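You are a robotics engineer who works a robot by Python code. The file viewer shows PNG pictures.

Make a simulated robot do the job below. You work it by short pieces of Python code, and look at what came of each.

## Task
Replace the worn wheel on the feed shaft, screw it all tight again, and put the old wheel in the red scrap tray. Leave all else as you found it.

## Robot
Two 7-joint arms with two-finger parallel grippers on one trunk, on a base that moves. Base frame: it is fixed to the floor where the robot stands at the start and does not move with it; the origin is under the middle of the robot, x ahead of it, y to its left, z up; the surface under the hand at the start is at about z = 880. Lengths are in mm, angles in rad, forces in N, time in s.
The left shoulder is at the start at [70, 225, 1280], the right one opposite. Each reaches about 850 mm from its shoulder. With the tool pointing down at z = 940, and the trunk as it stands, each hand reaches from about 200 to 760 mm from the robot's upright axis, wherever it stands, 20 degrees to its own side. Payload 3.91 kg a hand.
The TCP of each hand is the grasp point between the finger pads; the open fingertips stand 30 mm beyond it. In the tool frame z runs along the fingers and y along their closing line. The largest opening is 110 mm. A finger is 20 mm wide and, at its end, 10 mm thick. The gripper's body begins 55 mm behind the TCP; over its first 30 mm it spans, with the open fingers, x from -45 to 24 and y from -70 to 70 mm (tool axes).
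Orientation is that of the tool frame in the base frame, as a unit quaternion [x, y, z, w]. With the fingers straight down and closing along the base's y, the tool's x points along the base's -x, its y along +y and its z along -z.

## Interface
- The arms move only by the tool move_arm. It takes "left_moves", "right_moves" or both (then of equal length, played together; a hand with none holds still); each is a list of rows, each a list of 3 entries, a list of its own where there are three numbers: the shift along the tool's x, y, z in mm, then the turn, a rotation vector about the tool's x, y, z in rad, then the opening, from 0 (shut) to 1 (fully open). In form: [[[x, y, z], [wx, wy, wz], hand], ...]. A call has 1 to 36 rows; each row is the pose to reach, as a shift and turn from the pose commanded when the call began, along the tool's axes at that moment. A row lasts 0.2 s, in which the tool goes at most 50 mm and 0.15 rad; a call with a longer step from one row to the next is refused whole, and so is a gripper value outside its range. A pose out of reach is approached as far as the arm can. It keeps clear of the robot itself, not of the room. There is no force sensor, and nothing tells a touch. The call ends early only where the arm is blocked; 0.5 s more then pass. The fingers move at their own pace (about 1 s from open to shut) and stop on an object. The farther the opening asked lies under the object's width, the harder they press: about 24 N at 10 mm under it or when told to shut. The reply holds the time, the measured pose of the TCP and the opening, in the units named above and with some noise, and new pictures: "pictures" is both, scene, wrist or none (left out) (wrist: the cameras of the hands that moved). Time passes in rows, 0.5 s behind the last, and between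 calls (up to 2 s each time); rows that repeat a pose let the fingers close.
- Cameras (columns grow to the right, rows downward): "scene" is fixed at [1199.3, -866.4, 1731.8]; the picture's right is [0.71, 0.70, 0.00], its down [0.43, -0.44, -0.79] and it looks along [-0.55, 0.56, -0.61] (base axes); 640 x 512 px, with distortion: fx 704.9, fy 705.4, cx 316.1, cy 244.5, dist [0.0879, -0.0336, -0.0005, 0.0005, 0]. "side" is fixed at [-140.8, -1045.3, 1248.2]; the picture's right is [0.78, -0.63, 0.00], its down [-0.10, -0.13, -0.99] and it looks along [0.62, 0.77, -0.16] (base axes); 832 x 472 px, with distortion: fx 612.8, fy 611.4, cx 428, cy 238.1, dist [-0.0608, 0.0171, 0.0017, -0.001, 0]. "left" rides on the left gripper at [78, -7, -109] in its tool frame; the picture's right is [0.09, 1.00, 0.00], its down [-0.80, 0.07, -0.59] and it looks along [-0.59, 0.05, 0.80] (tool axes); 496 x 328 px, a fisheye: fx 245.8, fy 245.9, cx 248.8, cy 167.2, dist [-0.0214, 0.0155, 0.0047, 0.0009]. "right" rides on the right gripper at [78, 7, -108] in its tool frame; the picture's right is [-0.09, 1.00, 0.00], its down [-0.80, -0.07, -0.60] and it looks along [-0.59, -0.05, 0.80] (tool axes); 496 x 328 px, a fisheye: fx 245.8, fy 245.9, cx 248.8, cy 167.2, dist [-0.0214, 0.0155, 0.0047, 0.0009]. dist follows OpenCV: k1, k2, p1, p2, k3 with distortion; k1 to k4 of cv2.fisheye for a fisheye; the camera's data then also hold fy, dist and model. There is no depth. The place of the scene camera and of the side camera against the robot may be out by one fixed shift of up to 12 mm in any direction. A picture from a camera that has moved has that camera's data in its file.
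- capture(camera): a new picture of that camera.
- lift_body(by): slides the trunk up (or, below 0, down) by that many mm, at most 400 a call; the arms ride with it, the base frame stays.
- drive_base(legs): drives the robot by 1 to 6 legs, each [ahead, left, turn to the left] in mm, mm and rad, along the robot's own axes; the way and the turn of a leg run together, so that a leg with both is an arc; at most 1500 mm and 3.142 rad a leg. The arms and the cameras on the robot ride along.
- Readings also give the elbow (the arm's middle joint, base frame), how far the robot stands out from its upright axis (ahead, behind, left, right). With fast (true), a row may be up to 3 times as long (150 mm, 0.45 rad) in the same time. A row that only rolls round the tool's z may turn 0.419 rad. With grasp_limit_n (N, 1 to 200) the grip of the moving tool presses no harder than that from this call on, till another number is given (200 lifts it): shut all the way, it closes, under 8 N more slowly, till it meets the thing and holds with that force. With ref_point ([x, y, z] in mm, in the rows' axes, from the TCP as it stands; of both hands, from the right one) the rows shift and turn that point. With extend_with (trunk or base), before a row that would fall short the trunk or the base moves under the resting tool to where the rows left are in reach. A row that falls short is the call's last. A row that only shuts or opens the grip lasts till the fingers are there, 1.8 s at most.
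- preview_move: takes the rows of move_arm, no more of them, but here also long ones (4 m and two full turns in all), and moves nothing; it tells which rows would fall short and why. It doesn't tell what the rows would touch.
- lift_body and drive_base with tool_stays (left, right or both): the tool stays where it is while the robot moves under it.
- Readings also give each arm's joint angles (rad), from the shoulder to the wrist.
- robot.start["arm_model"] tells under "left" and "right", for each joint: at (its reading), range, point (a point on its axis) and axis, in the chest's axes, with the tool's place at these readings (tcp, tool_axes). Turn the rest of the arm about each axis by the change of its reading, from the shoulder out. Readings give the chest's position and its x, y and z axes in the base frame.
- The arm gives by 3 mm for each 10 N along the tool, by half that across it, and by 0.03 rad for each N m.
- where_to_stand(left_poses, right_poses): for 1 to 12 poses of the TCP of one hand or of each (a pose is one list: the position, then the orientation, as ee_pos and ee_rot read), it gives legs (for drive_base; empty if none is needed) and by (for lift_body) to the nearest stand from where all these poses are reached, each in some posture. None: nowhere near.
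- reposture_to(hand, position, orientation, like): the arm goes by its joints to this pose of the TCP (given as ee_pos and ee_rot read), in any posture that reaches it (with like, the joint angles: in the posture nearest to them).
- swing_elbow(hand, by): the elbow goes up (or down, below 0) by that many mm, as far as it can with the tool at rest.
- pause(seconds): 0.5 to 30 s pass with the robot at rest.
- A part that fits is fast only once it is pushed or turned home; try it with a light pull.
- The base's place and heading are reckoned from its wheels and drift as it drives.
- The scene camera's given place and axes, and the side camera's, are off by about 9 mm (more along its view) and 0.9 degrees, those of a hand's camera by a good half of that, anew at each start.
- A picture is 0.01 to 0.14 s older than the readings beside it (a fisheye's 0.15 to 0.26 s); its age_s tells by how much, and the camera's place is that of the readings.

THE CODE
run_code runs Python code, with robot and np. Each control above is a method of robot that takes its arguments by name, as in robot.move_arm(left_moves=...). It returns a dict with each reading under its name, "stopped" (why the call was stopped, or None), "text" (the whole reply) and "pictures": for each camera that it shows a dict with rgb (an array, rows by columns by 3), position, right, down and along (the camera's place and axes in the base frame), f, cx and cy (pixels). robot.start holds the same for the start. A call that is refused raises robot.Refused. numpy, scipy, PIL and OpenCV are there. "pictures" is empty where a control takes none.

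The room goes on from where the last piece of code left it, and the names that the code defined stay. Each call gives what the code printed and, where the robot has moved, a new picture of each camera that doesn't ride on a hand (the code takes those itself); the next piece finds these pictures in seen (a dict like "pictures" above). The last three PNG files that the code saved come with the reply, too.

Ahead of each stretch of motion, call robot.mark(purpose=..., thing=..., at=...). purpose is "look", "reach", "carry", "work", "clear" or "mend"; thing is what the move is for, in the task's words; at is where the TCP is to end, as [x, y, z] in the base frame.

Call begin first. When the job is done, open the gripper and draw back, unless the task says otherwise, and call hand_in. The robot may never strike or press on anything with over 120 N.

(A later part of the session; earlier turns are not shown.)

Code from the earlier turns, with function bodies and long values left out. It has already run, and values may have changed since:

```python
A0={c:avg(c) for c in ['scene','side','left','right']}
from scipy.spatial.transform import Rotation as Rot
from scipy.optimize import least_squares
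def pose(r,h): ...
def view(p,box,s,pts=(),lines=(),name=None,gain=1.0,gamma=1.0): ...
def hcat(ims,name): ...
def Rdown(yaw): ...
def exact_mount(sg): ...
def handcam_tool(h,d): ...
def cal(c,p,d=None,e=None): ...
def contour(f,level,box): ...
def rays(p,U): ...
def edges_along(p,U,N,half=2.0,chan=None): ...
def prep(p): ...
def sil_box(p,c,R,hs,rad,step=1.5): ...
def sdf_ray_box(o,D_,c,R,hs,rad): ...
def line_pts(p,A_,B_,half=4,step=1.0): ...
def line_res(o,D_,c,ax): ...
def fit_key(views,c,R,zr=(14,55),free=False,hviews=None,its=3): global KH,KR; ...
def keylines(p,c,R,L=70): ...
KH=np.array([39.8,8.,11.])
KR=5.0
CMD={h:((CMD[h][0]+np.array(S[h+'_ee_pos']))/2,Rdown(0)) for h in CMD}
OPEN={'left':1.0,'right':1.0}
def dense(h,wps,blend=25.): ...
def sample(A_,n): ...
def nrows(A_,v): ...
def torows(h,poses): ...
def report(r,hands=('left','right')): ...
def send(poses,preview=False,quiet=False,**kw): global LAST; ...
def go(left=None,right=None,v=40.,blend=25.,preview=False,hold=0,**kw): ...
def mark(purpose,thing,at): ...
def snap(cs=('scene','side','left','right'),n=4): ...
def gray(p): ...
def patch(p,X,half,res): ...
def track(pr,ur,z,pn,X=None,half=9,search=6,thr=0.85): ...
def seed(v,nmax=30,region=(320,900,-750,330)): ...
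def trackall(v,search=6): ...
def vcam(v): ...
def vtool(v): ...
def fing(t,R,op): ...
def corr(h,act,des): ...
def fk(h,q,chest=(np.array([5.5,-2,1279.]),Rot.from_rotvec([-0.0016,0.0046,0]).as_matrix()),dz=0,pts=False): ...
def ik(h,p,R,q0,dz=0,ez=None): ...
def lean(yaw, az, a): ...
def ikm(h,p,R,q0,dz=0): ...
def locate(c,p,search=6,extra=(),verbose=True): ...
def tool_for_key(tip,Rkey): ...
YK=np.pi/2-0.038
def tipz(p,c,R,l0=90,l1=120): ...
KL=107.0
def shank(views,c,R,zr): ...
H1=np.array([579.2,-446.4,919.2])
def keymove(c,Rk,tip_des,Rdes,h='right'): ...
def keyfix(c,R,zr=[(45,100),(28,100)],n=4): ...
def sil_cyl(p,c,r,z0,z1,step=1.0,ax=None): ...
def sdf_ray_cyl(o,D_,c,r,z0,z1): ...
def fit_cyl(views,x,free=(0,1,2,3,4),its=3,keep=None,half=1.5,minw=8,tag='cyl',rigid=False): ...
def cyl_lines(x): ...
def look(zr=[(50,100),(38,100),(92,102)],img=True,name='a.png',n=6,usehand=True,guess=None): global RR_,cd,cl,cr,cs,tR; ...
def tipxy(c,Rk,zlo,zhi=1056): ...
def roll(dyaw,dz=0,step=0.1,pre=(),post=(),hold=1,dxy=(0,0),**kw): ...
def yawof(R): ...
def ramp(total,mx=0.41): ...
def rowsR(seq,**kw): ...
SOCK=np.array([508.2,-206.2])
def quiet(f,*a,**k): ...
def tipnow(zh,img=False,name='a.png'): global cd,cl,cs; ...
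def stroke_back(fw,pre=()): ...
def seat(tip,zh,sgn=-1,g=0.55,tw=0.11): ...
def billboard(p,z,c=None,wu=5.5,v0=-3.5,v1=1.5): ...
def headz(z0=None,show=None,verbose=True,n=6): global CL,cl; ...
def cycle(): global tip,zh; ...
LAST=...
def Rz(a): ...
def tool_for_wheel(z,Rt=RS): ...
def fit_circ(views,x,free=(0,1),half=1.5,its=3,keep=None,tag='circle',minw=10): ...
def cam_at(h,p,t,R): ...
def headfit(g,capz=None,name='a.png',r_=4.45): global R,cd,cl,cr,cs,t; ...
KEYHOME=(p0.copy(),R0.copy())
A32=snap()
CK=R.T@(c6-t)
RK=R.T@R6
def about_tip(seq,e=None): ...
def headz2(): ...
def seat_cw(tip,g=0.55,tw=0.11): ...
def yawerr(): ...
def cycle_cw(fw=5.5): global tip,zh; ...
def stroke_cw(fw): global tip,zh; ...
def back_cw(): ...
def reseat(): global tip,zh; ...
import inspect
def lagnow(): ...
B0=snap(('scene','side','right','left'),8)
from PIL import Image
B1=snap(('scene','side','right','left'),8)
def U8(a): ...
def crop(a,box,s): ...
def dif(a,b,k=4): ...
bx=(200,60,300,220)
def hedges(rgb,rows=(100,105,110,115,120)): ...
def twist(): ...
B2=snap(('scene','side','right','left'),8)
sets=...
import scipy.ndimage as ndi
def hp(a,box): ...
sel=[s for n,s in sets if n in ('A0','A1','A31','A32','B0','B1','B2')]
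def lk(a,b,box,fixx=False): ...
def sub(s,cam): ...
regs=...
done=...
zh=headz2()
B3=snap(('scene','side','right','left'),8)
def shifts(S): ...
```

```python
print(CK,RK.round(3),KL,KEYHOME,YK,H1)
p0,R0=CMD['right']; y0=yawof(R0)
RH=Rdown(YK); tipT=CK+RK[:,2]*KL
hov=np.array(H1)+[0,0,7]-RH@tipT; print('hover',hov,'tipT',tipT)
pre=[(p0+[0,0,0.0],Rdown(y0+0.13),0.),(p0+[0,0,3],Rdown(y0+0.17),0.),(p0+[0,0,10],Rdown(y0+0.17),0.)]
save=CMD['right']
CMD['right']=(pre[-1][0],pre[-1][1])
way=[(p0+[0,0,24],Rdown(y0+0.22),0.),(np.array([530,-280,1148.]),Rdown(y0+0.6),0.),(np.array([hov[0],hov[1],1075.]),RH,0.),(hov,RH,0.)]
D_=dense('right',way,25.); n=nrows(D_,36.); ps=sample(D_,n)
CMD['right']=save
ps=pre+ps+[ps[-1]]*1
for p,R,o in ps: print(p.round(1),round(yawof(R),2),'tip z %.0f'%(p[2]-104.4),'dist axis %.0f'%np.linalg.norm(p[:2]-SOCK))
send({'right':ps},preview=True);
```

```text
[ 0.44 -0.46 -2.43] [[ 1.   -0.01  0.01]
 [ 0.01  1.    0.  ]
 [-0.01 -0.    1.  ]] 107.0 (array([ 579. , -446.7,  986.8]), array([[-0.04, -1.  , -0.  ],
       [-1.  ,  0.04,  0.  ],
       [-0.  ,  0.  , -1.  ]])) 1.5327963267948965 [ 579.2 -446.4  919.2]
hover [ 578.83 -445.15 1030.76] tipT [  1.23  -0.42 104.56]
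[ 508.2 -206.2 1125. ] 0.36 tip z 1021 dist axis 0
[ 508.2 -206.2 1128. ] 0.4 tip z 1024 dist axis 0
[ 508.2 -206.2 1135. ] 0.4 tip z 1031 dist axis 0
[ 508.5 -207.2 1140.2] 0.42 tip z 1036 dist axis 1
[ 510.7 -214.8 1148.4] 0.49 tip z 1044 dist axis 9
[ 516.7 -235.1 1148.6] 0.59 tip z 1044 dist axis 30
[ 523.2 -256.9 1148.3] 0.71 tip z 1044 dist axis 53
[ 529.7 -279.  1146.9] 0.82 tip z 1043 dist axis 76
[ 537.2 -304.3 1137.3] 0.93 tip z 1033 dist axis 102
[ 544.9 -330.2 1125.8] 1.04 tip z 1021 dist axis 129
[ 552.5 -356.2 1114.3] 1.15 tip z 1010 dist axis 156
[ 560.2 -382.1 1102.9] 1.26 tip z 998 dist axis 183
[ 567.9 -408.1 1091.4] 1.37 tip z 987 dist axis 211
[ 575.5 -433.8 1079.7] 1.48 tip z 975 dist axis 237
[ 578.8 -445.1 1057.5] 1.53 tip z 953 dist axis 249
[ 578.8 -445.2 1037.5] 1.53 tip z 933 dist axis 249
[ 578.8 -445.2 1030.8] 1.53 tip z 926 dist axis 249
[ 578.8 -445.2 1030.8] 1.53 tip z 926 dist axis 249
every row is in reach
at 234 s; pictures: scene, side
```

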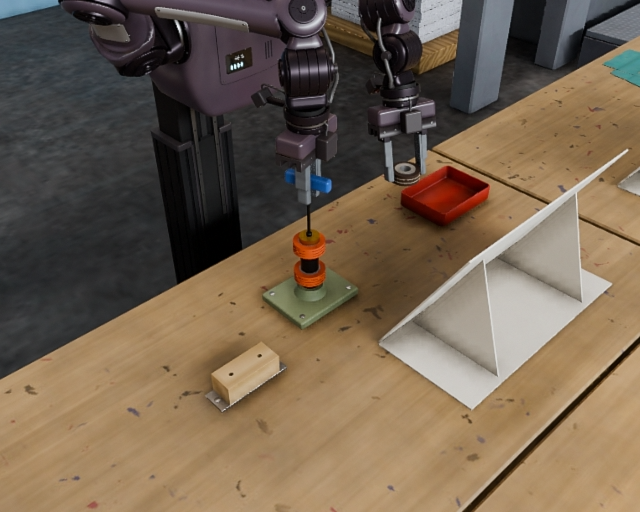

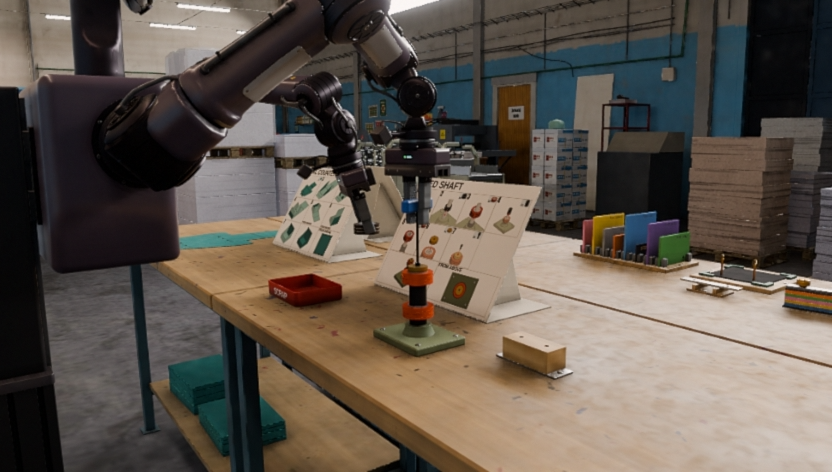

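```python
mark('carry','hex key',KEYHOME[0])
send({'right':ps})
t,R=pose(LAST,'right'); c=t+RH@CK; Rk=RH@RK
c,Rk,cs,cd=keyfix(c,Rk,zr=[(25,95),(25,95)],n=6)
print('tip - H1',c+Rk[:,2]*KL-np.array(H1), 'open',LAST['right_opening'],'key yaw',yawof(Rk))
B4=snap(('scene','side','right'),6)
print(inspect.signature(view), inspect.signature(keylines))
hcat([view(cal('scene',B4['scene']),(205,270,285,410),7,gamma=0.7),view(cal('side',B4['side']),(500,250,580,390),7,gamma=0.7)],'a.png')
Image.fromarray(np.hstack([crop(p['rgb'],bx,6) for p in (A32['right'],B4['right'])])).save('b.png')
print(headz2())
```

```text
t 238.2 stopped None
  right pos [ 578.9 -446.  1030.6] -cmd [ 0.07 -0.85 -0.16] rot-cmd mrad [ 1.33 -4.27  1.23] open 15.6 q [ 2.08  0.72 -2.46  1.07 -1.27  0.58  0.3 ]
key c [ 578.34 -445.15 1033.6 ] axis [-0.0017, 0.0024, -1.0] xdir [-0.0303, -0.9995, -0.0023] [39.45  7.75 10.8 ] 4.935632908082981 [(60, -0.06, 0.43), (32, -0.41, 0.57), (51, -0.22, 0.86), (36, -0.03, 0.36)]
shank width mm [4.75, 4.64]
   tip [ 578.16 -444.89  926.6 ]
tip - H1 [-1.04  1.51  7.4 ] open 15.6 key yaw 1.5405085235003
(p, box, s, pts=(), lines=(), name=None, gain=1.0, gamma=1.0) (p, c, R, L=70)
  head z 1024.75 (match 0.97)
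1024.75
at 238 s; pictures: scene, side, a.png, b.png
```

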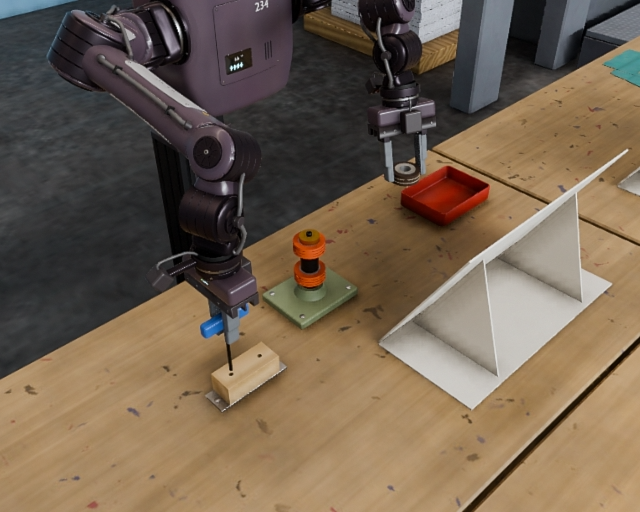

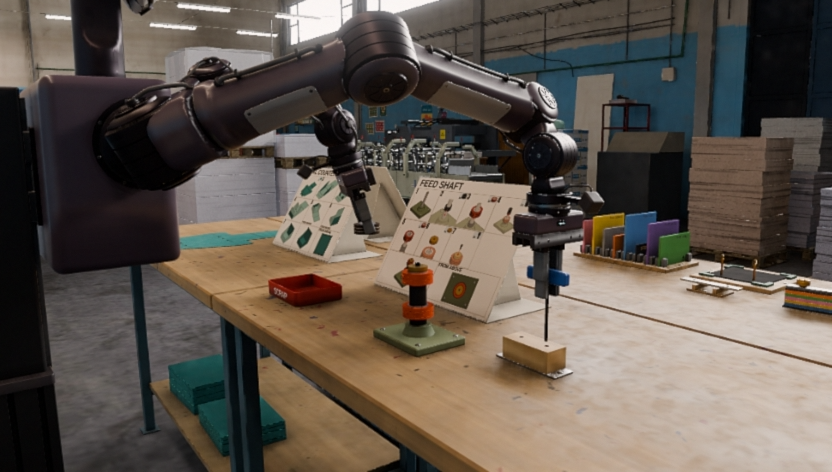

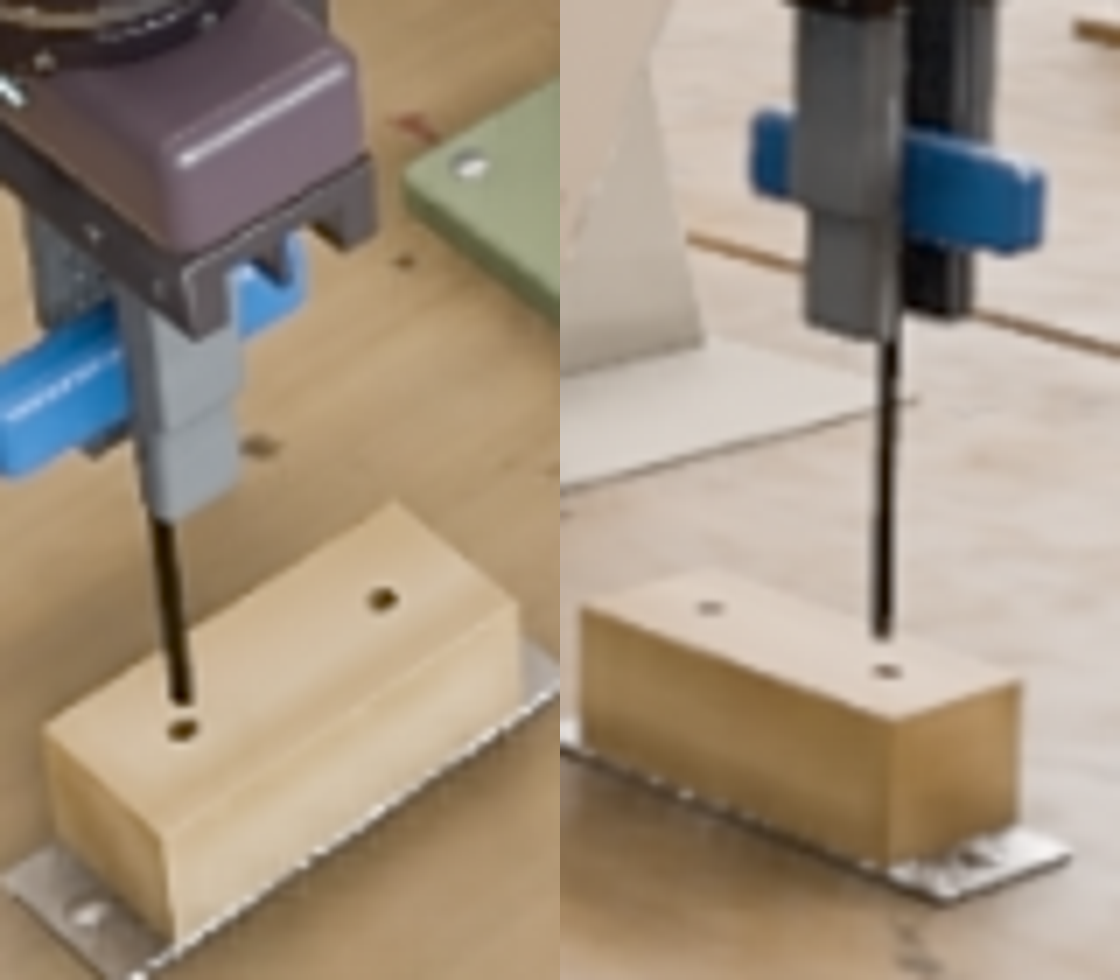

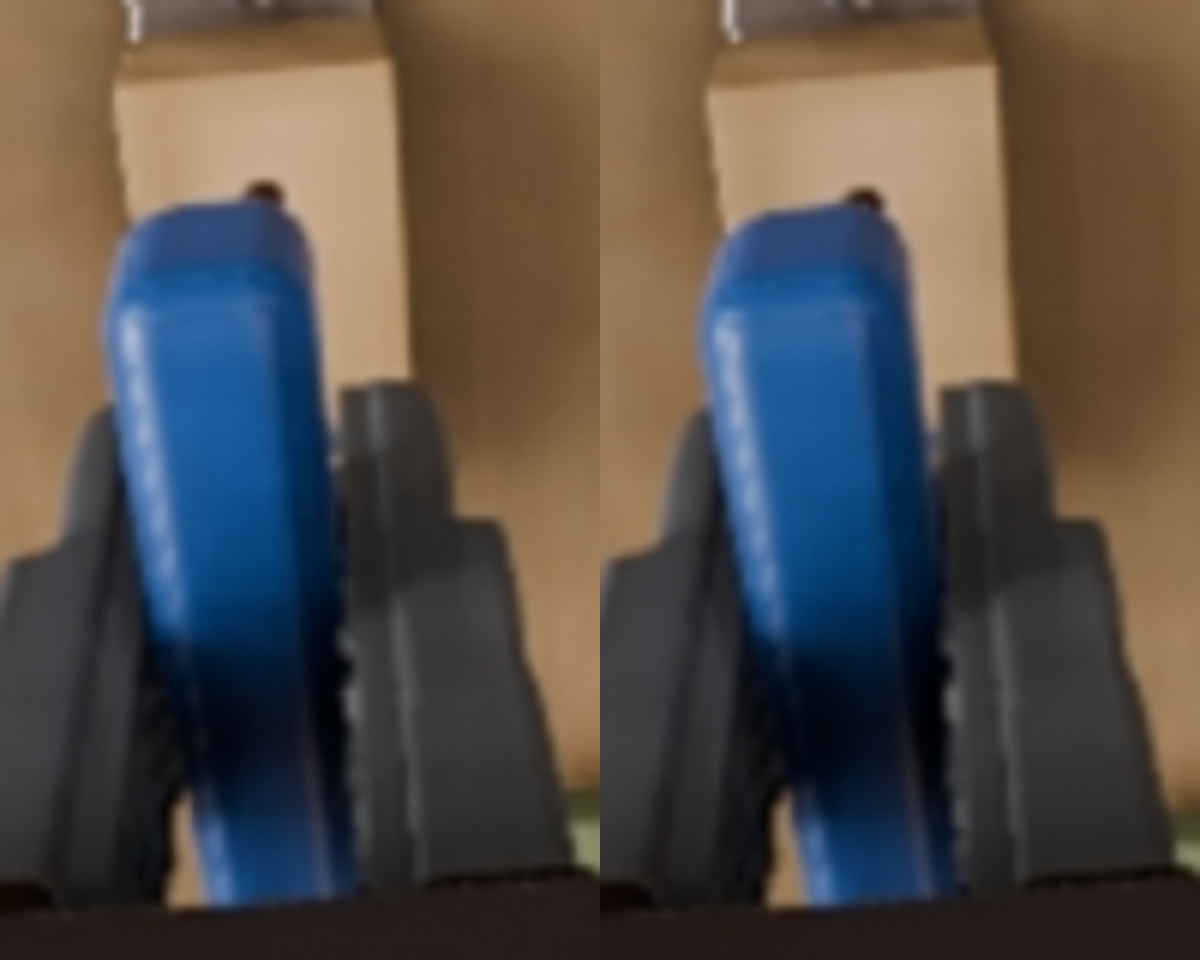

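```python
e=np.array(H1)[:2]-(c+Rk[:,2]*KL)[:2]; d=e*0.75
rowsR([(d[0]*0.8,d[1]*0.8,-1.5,0),(d[0],d[1],-4,0),(d[0],d[1],-5.5,0)])
c=c+[d[0],d[1],-5]
c,Rk,cs,cd=keyfix(c,Rk,zr=[(40,95),(40,95)],n=6)
print('tip - H1',c+Rk[:,2]*KL-np.array(H1))
hcat([view(cs,(215,345,250,390),16,gamma=0.7),view(cd,(530,315,565,360),16,gamma=0.7)],'a.png')
```

```text
t 239.7 stopped None
  right pos [ 580.8 -445.  1025.6] -cmd [1.19 1.28 0.34] rot-cmd mrad [-0.05 -2.83  1.23] open 15.6 q [ 2.07  0.72 -2.46  1.06 -1.26  0.58  0.3 ]
key c [ 579.78 -444.9  1027.9 ] axis [0.0002, 0.0001, -1.0] xdir [-0.029, -0.9996, -0.0001] [39.45  7.75 10.8 ] 4.935632908082981 [(66, -0.15, 0.51), (25, -0.29, 0.58), (48, -0.4, 0.68), (33, -0.12, 0.39)]
shank width mm [4.73, 4.61]
   tip [ 579.8  -444.89  920.9 ]
tip - H1 [0.6  1.51 1.7 ]
at 240 s; pictures: scene, side, a.png
```

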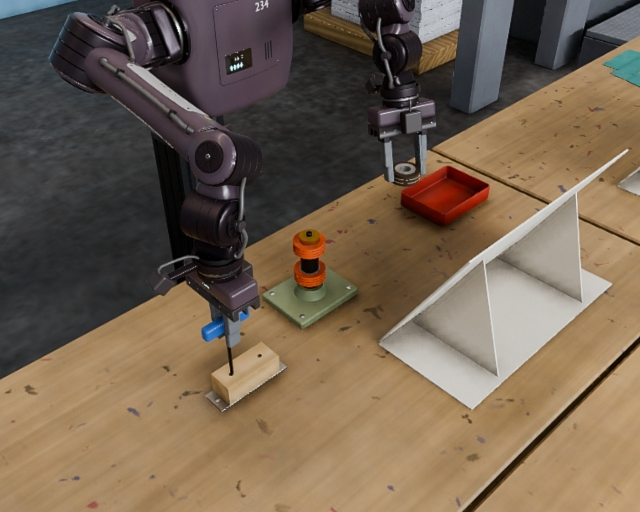

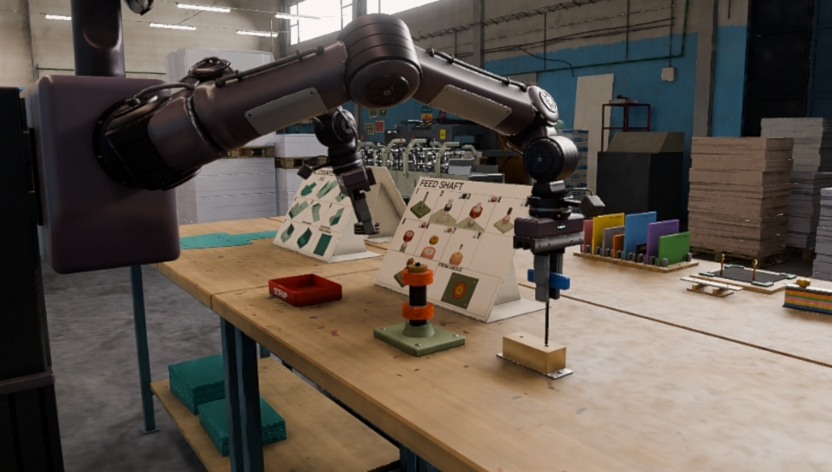

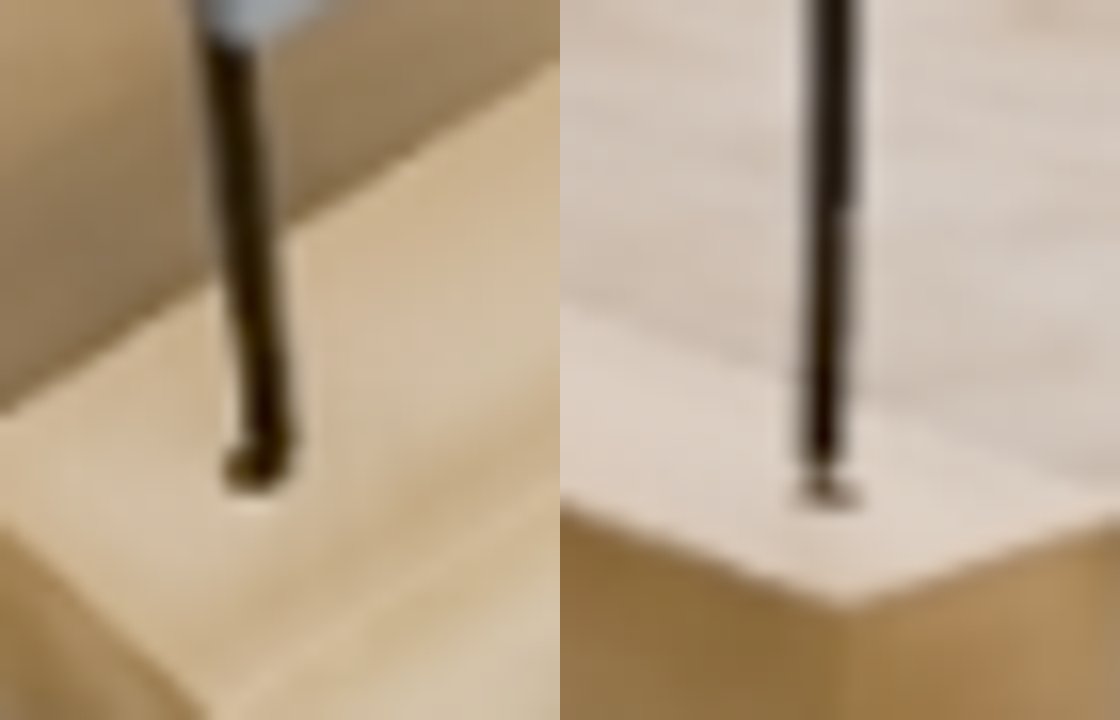

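```python
e=np.array(H1)[:2]-(c+Rk[:,2]*KL)[:2]; d=e*0.9
rowsR([(d[0],d[1],0,0),(d[0],d[1],-1.5,0),(d[0],d[1],-4,0),(d[0],d[1],-7,0)])
c=c+[d[0],d[1],-6]
c,Rk,cs,cd=keyfix(c,Rk,zr=[(40,92),(40,92)],n=6)
print('tip - H1',c+Rk[:,2]*KL-np.array(H1))
hcat([view(cs,(215,345,250,390),16,gamma=0.7),view(cd,(530,315,565,360),16,gamma=0.7)],'a.png')
```

```text
t 240.9 stopped None
  right pos [ 578.3 -448.1 1019.1] -cmd [-0.77 -0.46  0.84] rot-cmd mrad [-0.05 -2.83  1.23] open 15.6 q [ 2.06  0.73 -2.46  1.06 -1.25  0.57  0.3 ]
key c [ 578.48 -447.59 1022.33] axis [-0.0036, 0.0032, -1.0] xdir [-0.0297, -0.9996, -0.003] [39.45  7.75 10.8 ] 4.935632908082981 [(67, -0.13, 0.42), (24, -0.19, 0.77), (48, -0.24, 0.72), (31, -0.01, 0.23)]
shank width mm [4.76, 4.54]
   tip [ 578.09 -447.25  915.33]
tip - H1 [-1.11 -0.85 -3.87]
at 241 s; pictures: scene, side, a.png
```

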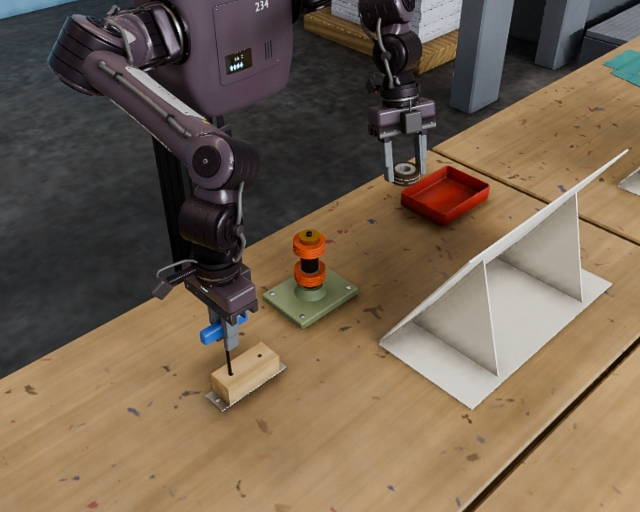

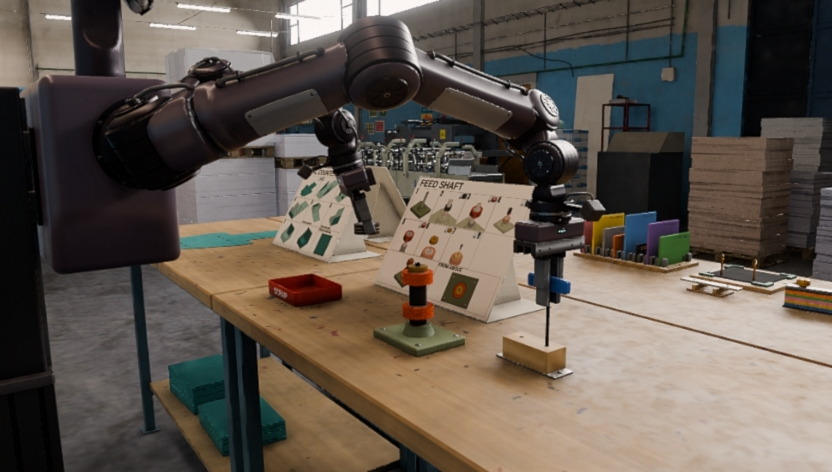

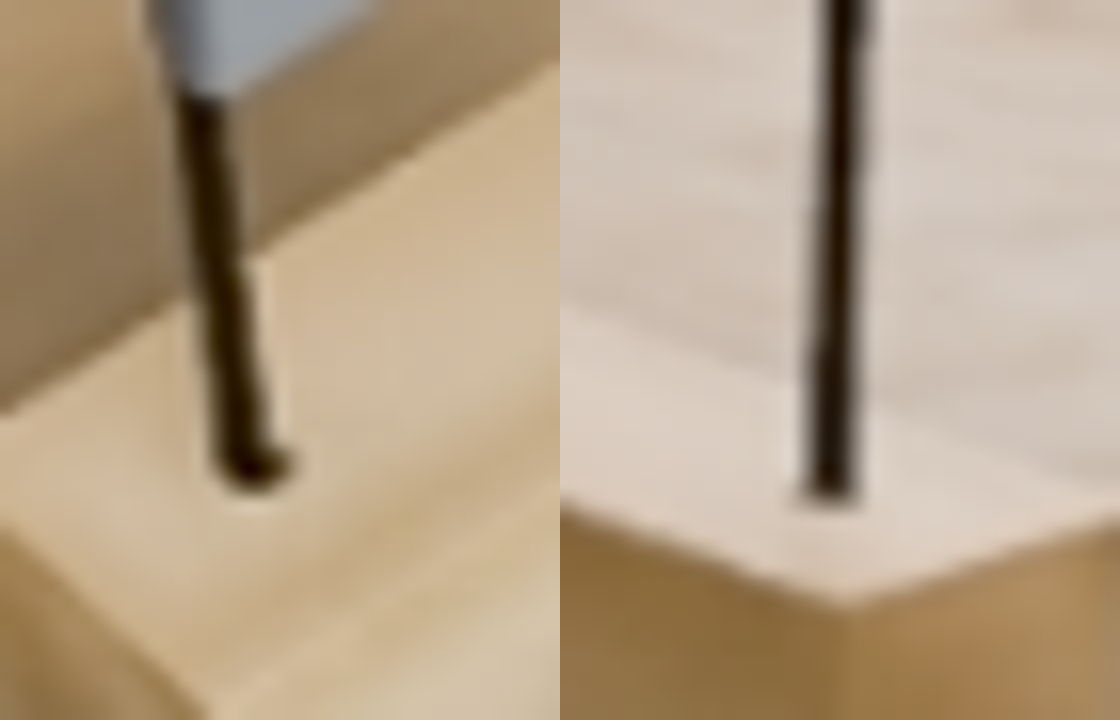

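```python
dz=986.9-CMD['right'][0][2]
rowsR([(0.4,0.4,dz*0.15,0),(0.5,0.5,dz*0.4,0),(0.5,0.5,dz*0.68,0),(0.5,0.5,dz*0.9,0),(0.5,0.5,dz,0)])
c=c+[0.5,0.5,dz]
c,Rk,cs,cd=keyfix(c,Rk,zr=[(40,64),(40,64)],n=6)
print('tip - H1',c+Rk[:,2]*KL-np.array(H1))
```

```text
t 242.2 stopped None
  right pos [ 580.  -447.1  987.4] -cmd [0.43 0.04 0.5 ] rot-cmd mrad [ 2.83 -0.05 -1.6 ] open 15.6 q [ 1.97  0.75 -2.4   1.05 -1.22  0.52  0.31]
key c [ 578.6  -446.66  990.51] axis [-0.006, -0.0004, -1.0] xdir [-0.0335, -0.9994, 0.0006] [39.45  7.75 10.8 ] 4.935632908082981 [(55, 0.27, 0.68), (11, -3.29, 3.29), (49, -0.02, 0.64), (14, -0.05, 0.23)]
shank width mm [4.9, 4.98]
   tip [ 577.95 -446.7   883.51]
tip - H1 [ -1.25  -0.3  -35.69]
at 242 s; pictures: scene, side
```

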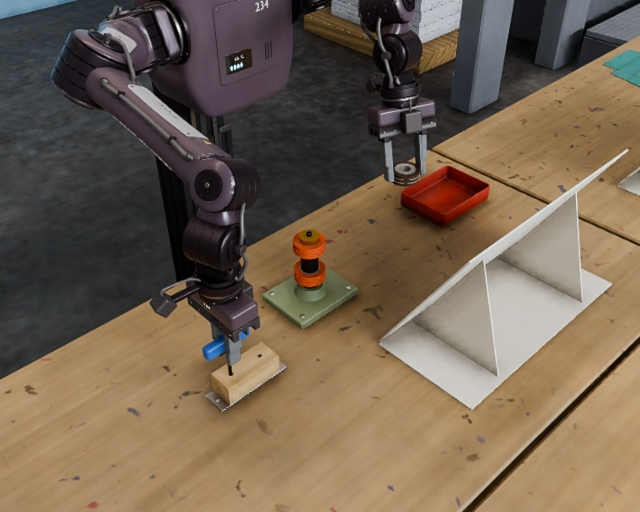

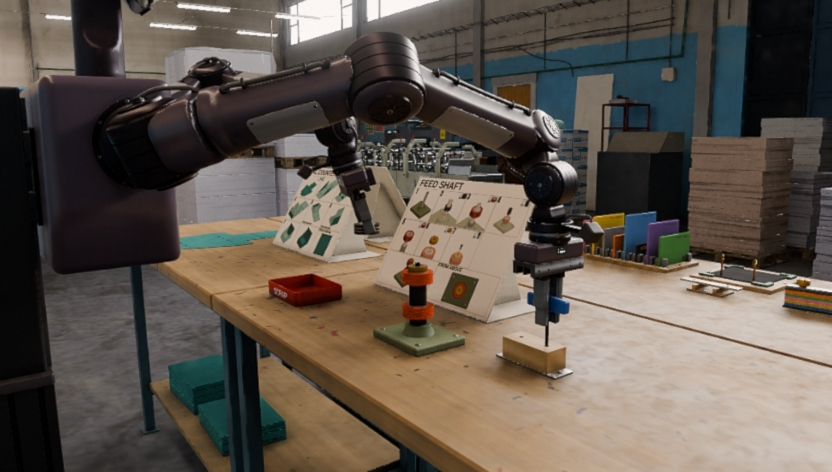

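```python
pk,Rk_=CMD['right']
save=CMD['right']; so=OPEN['right']
rel=[(pk,Rk_,0.36)]
CMD['right']=(pk,Rk_); OPEN['right']=0.36
D_=dense('right',[(pk+[0,0,85],Rk_,0.36),(np.array([500,-455,1140.]),Rk_,0.36)],25.); psR=rel+sample(D_,nrows(D_,36.))
OPEN['right']=so
for p,R,o in psR: print(p.round(1),o)
send({'right':psR},preview=True)
pl,Rl=CMD['left']; wc=Rl@np.array([0,0,24.6]); print('wheel off TCP',wc)
TC=np.array([497,210.])
for yw in (0.0,0.2,0.4):
    Rt=Rot.from_rotvec([0,0,yw]).as_matrix()@Rl; w=Rt@np.array([0,0,24.6])
    pe=np.array([TC[0]-w[0],TC[1]-w[1],917.])
    print(yw,pe); go(left=[(np.array([pe[0],pe[1]-15,1010.]),Rt,0.),(pe+[0,0,50],Rt,0.),(pe,Rt,0.)],v=36,preview=True)
A=snap(('scene','side'),5)
tray=np.array([[438,130,912],[556,130,912],[556,290,912],[438,290,912],[438,130,912.]])
```

```text
[ 579.6 -447.1  986.9] 0.36
[ 579.6 -447.1  993.8] 0.36000000000000015
[ 579.6 -447.1 1014.5] 0.36000000000000015
[ 579.6 -447.1 1047.4] 0.36000000000000015
[ 571.3 -448.  1078.1] 0.36000000000000015
[ 545.8 -450.5 1100.8] 0.36000000000000015
[ 520.9 -452.9 1122.1] 0.36000000000000015
[ 505.2 -454.5 1135.5] 0.36000000000000015
[ 500. -455. 1140.] 0.36000000000000015
right hand would fall short: row 8, 9 (row 8: joint 3, 5 at its end (1 is at the shoulder); short by 13.0 mm and 0.0 rad; another posture of the arm reaches the last pose; with extend_with the robot looks for a place from which the rows are in reach)
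wheel off TCP [  6.26  -2.65 -23.64]
0.0 [490.74 212.65 917.  ]
every row is in reach
0.2 [490.34 211.35 917.  ]
every row is in reach
0.4 [490.2 210.  917. ]
every row is in reach
(views, x, free=(0, 1, 2, 3, 4), its=3, keep=None, half=1.5, minw=8, tag='cyl', rigid=False)
at 242 s; pictures: scene, side
```

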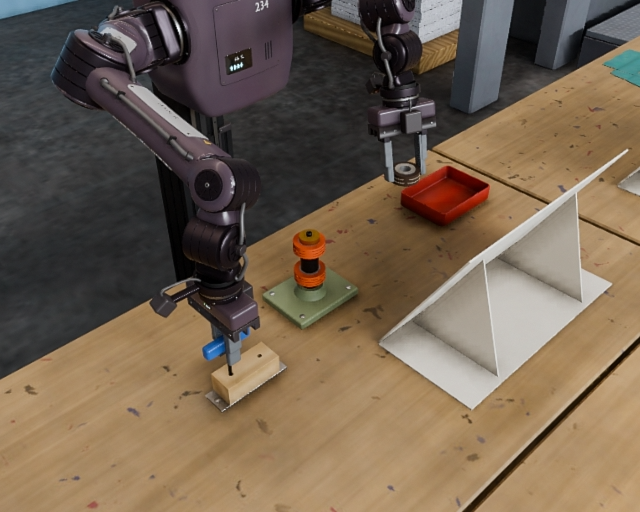

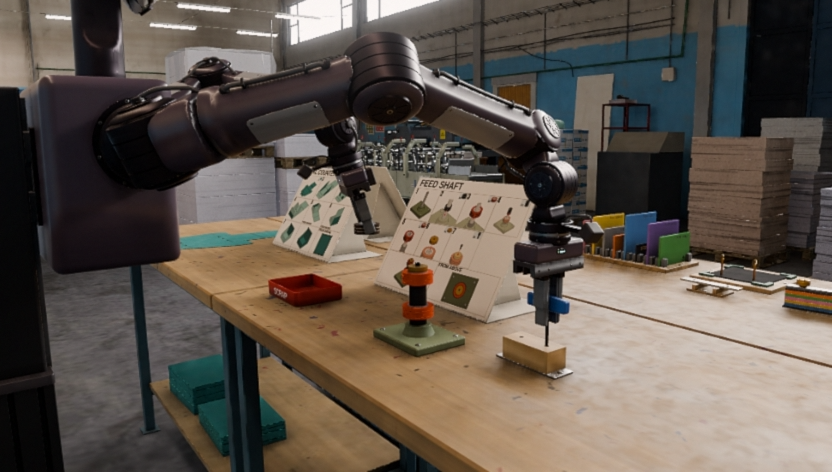

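```python
OPEN['right']=0.36
endR=pk+[0,0,150]
D_=dense('right',[(endR,Rk_,0.36)],25.); psR=rel+sample(D_,nrows(D_,38.))
OPEN['right']=so
r=send({'right':psR},preview=True)
if 'every row is in reach' in r['text']:
    mark('clear','hex key',endR)
    send({'right':psR})
    c,Rk,cs,cd=keyfix(c,Rk,zr=[(20,64),(20,64)],n=6); print('key yaw',yawof(Rk))
    tray=np.array([[438,130,912],[556,130,912],[556,290,912],[438,290,912],[438,130,912.]])
    hcat([view(cs,(375,130,505,240),7,gamma=0.8,lines=[tray]),view(cd,(255,205,385,315),7,gamma=0.8,lines=[tray])],'a.png')
```

```text
every row is in reach
t 244.9 stopped None
  right pos [ 578.1 -444.9 1136.7] -cmd [-1.47  2.24 -0.2 ] rot-cmd mrad [-0.11 -5.66  1.23] open 39.4 q [ 2.23  0.6  -2.54  0.92 -1.48  0.74  0.13]
key c [ 578.65 -446.26  990.56] axis [-0.0038, -0.002, -1.0] xdir [-0.0309, -0.9995, 0.0021] [39.45  7.75 10.8 ] 4.935632908082981 [(84, 0.3, 0.4), (20, -0.25, 0.44), (47, -0.41, 0.44), (26, -0.16, 0.39)]
shank width mm [4.95, 4.83]
   tip [ 578.24 -446.48  883.56]
key yaw 1.5399289288614473
at 245 s; pictures: scene, side, a.png
```

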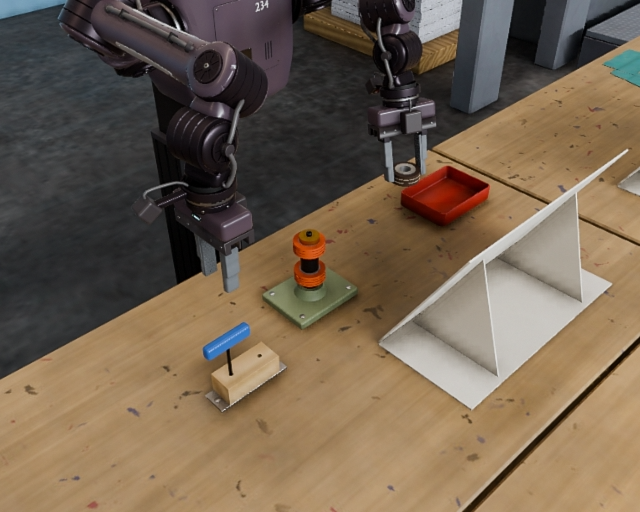

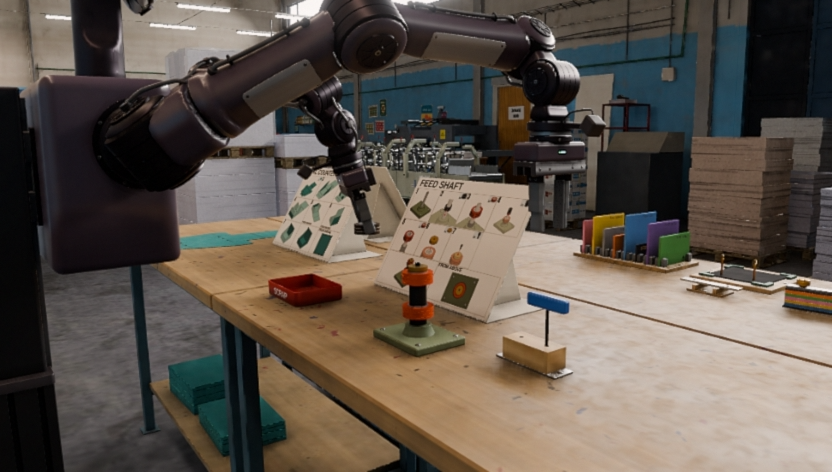

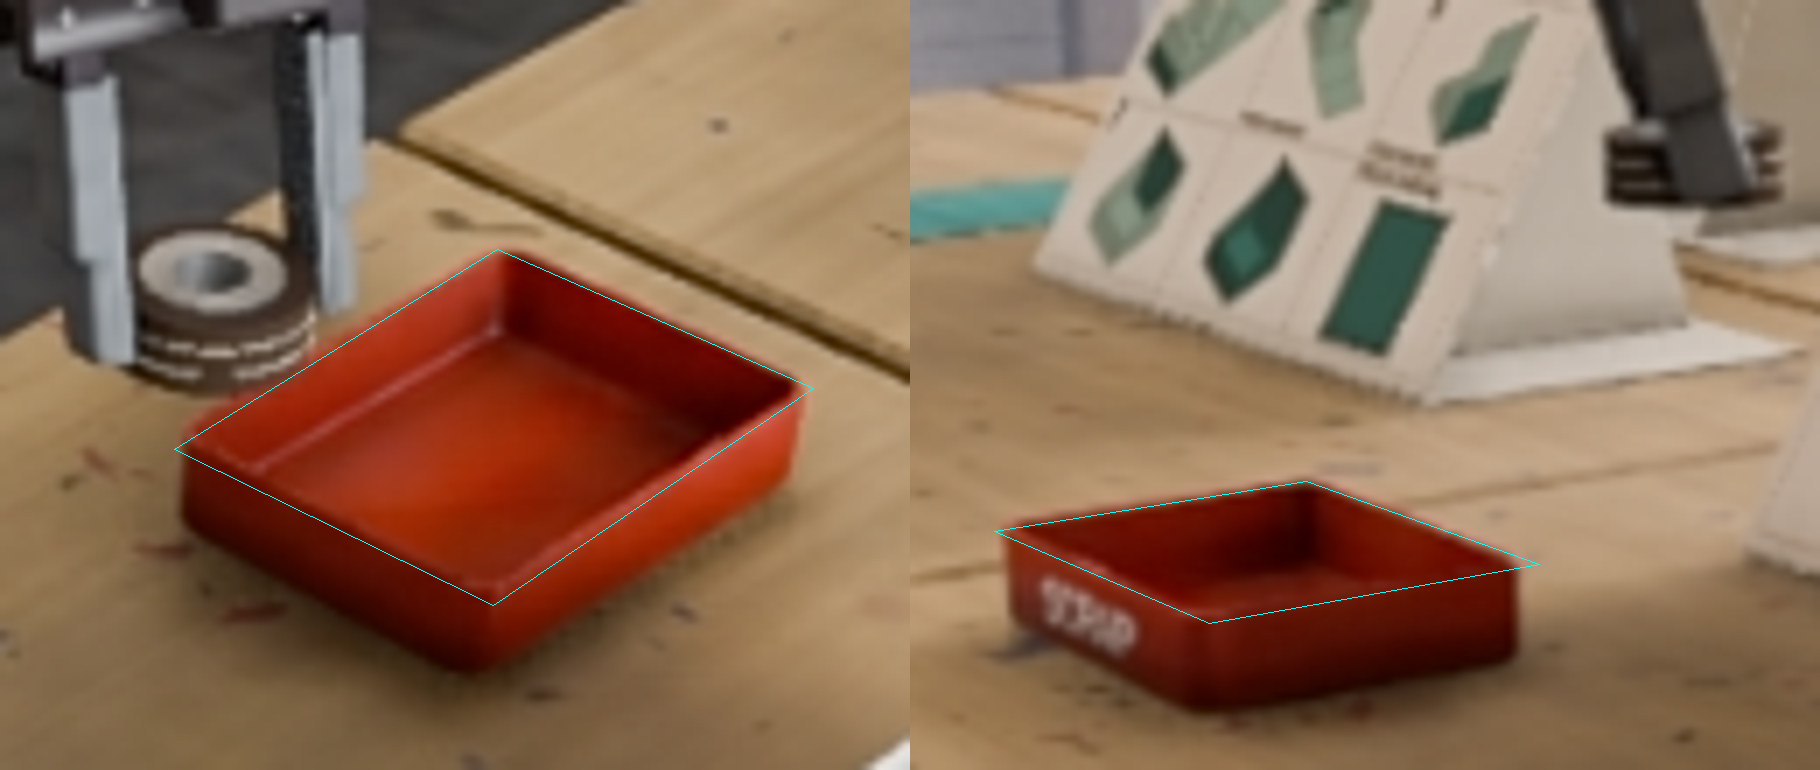

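```python
tl,Rl_=pose(LAST,'left'); w0=tl+wc
xw=fit_cyl([cs,cd],[w0[0],w0[1],26.8,w0[2]-10.5,w0[2]+10.5],its=3,tag='worn'); print('TCP',tl,'bottom below TCP',tl[2]-xw[3])
def box_lines(x0,x1,y0,y1,z): return np.array([[x0,y0,z],[x1,y0,z],[x1,y1,z],[x0,y1,z],[x0,y0,z]],float)
L=[box_lines(438,554,131,291,914.5),box_lines(441,551,134,288,882.5),box_lines(438,554,131,291,879.8)]
hcat([view(cs,(395,160,495,230),9,gamma=0.8,lines=L),view(cd,(262,255,362,325),9,gamma=0.8,lines=L)],'a.png')
```

```text
worn [ 540.61    7.77   26.06 1049.91 1069.24] [(54, -0.2, 1.54), (61, -0.11, 0.35)]
TCP [ 534.7    8.8 1085.1] bottom below TCP 35.191379355256004
at 245 s; pictures: a.png
```

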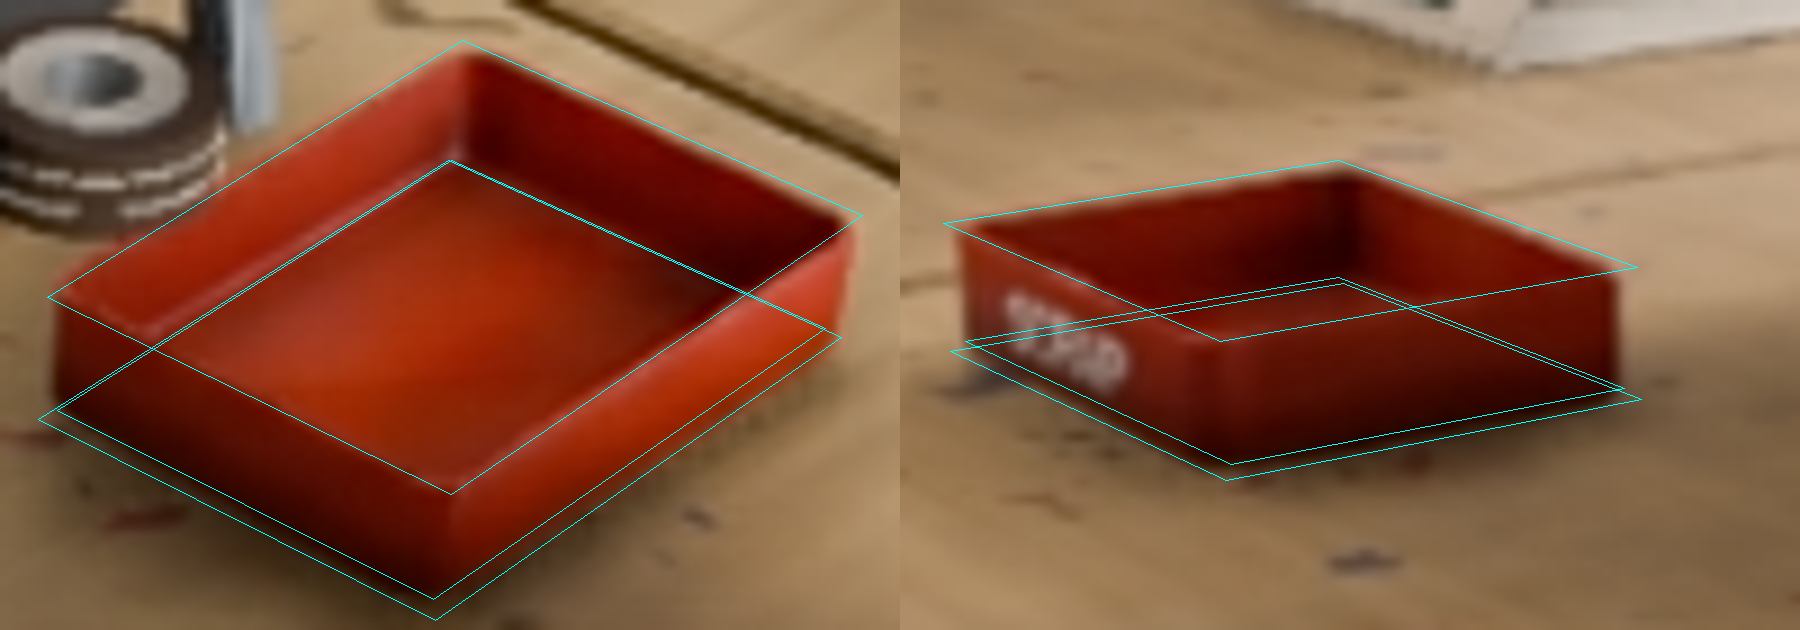

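```python
pe=np.array([496-wc[0],211-wc[1],917.5])
D_=dense('left',[(np.array([pe[0],pe[1],1005.]),Rl,0.),(pe+[0,0,14],Rl,0.)],40.)
psL=sample(D_,nrows(D_,38.))
psL=psL[:-1]+[(pe+[0,0,12],Rl,0.),(pe+[0,0,4],Rl,0.),(pe,Rl,0.)]
for p,R,o in psL: print(p.round(1))
r=send({'left':psL},preview=True)
if 'every row is in reach' in r['text']:
    mark('carry','worn wheel',pe)
    send({'left':psL})
    A=snap(('scene','side','left'),5); cs,cd=cal('scene',A['scene']),cal('side',A['side'])
    tl,_=pose(LAST,'left'); w0=tl+wc
    hcat([view(cs,(395,140,495,230),8,gamma=0.8),view(cd,(262,235,362,325),8,gamma=0.8)],'a.png')
    Image.fromarray(U8(A['left']['rgb'])).resize((992,656),Image.BICUBIC).save('b.png')
```

```text
[ 533.6   16.4 1082.5]
[ 529.3   35.4 1075. ]
[ 522.6   65.7 1063.1]
[ 515.6   97.5 1050.6]
[ 508.5  129.3 1038.2]
[ 501.4  161.1 1025.7]
[ 494.5  192.3 1012.8]
[490.2 211.5 991.3]
[489.7 213.6 959.5]
[489.7 213.6 938.5]
[489.7 213.6 929.5]
[489.7 213.6 921.5]
[489.7 213.6 917.5]
every row is in reach
t 247.9 stopped None
  left pos [489.9 212.9 918.2] -cmd [ 0.16 -0.75  0.7 ] rot-cmd mrad [-2.8  -0.05  0.88] open 53.1 q [ 1.82  0.92 -2.14  1.94 -0.93 -0.14  2.13]
at 248 s; pictures: scene, side, a.png, b.png
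```

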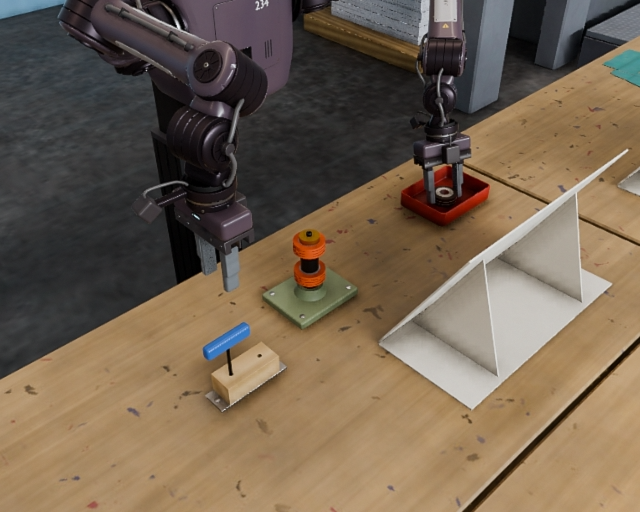

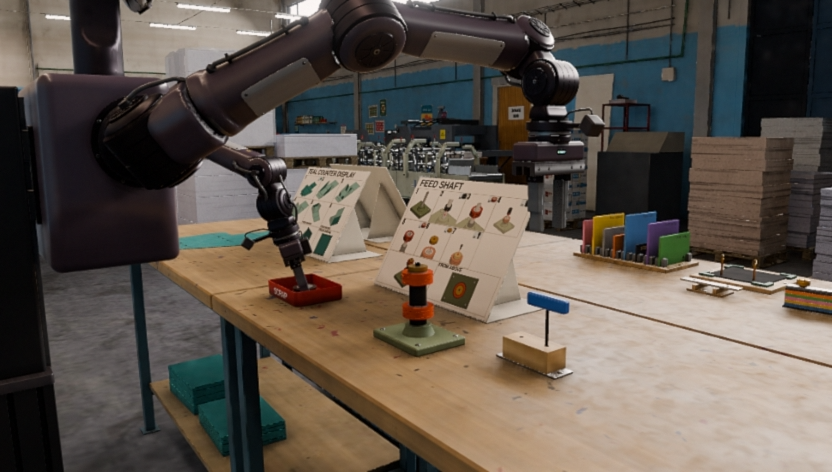

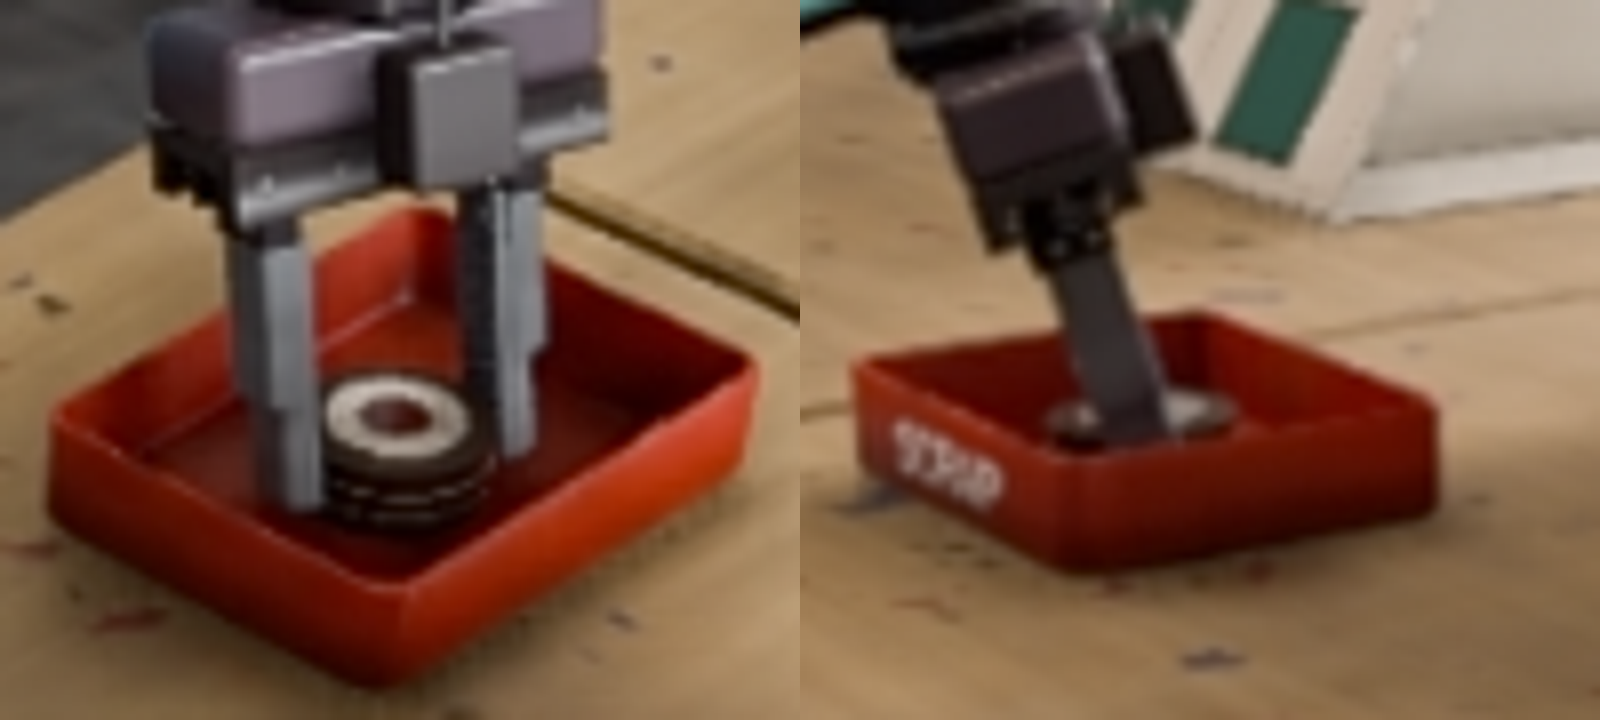

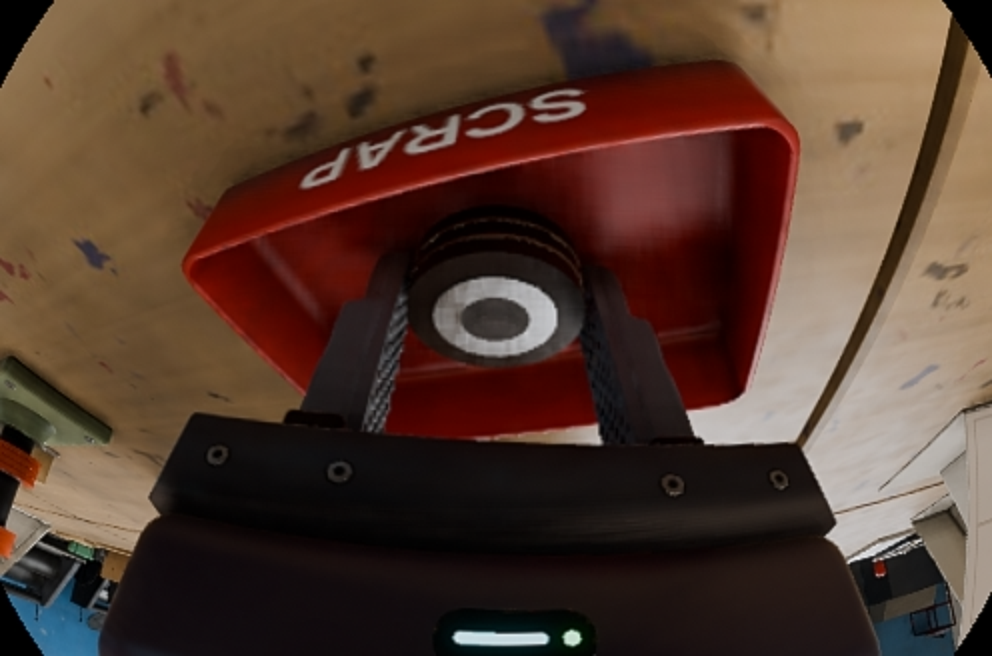

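```python
OL=0.68; so=OPEN['left']; OPEN['left']=OL
endL=pe+[-35,5,185]
D_=dense('left',[(pe+[0,0,70],Rl,OL),(endL,Rl,OL)],30.); psL=[(pe,Rl,OL)]+sample(D_,nrows(D_,38.)); OPEN['left']=so
r=send({'left':psL},preview=True)
if 'every row is in reach' in r['text']:
    mark('clear','worn wheel',endL)
    send({'left':psL})
    F=snap(('scene','side','left','right'),8); cs,cd=cal('scene',F['scene']),cal('side',F['side'])
    print(headz2())
    top=np.hstack([crop(A0['scene']['rgb'],(180,140,640,440),2),crop(F['scene']['rgb'],(180,140,640,440),2)])
    bot=np.hstack([crop(A0['side']['rgb'],(240,160,700,400),2),crop(F['side']['rgb'],(240,160,700,400),2)])
    Image.fromarray(np.vstack([top,bot])).save('a.png')
    g=lambda a:255*(a/255.)**0.7
    Image.fromarray(np.hstack([crop(g(s['scene']['rgb']),(285,222,335,312),8) for s in (A0,F)]+[crop(g(s['side']['rgb']),(393,255,443,345),8) for s in (A0,F)])).save('b.png')
    Image.fromarray(U8(F['left']['rgb'])).resize((992,656),Image.BICUBIC).save('c.png')
```

```text
every row is in reach
t 251.1 stopped None
  left pos [ 454.8  218.3 1101.2] -cmd [ 0.06 -0.35 -1.3 ] rot-cmd mrad [-4.68  0.62  1.  ] open 75.3 q [ 2.29  1.03 -2.02  2.14 -1.31  0.22  2.27]
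  head z 1024.75 (match 0.98)
1024.75
at 251 s; pictures: scene, side, a.png, b.png, c.png
```

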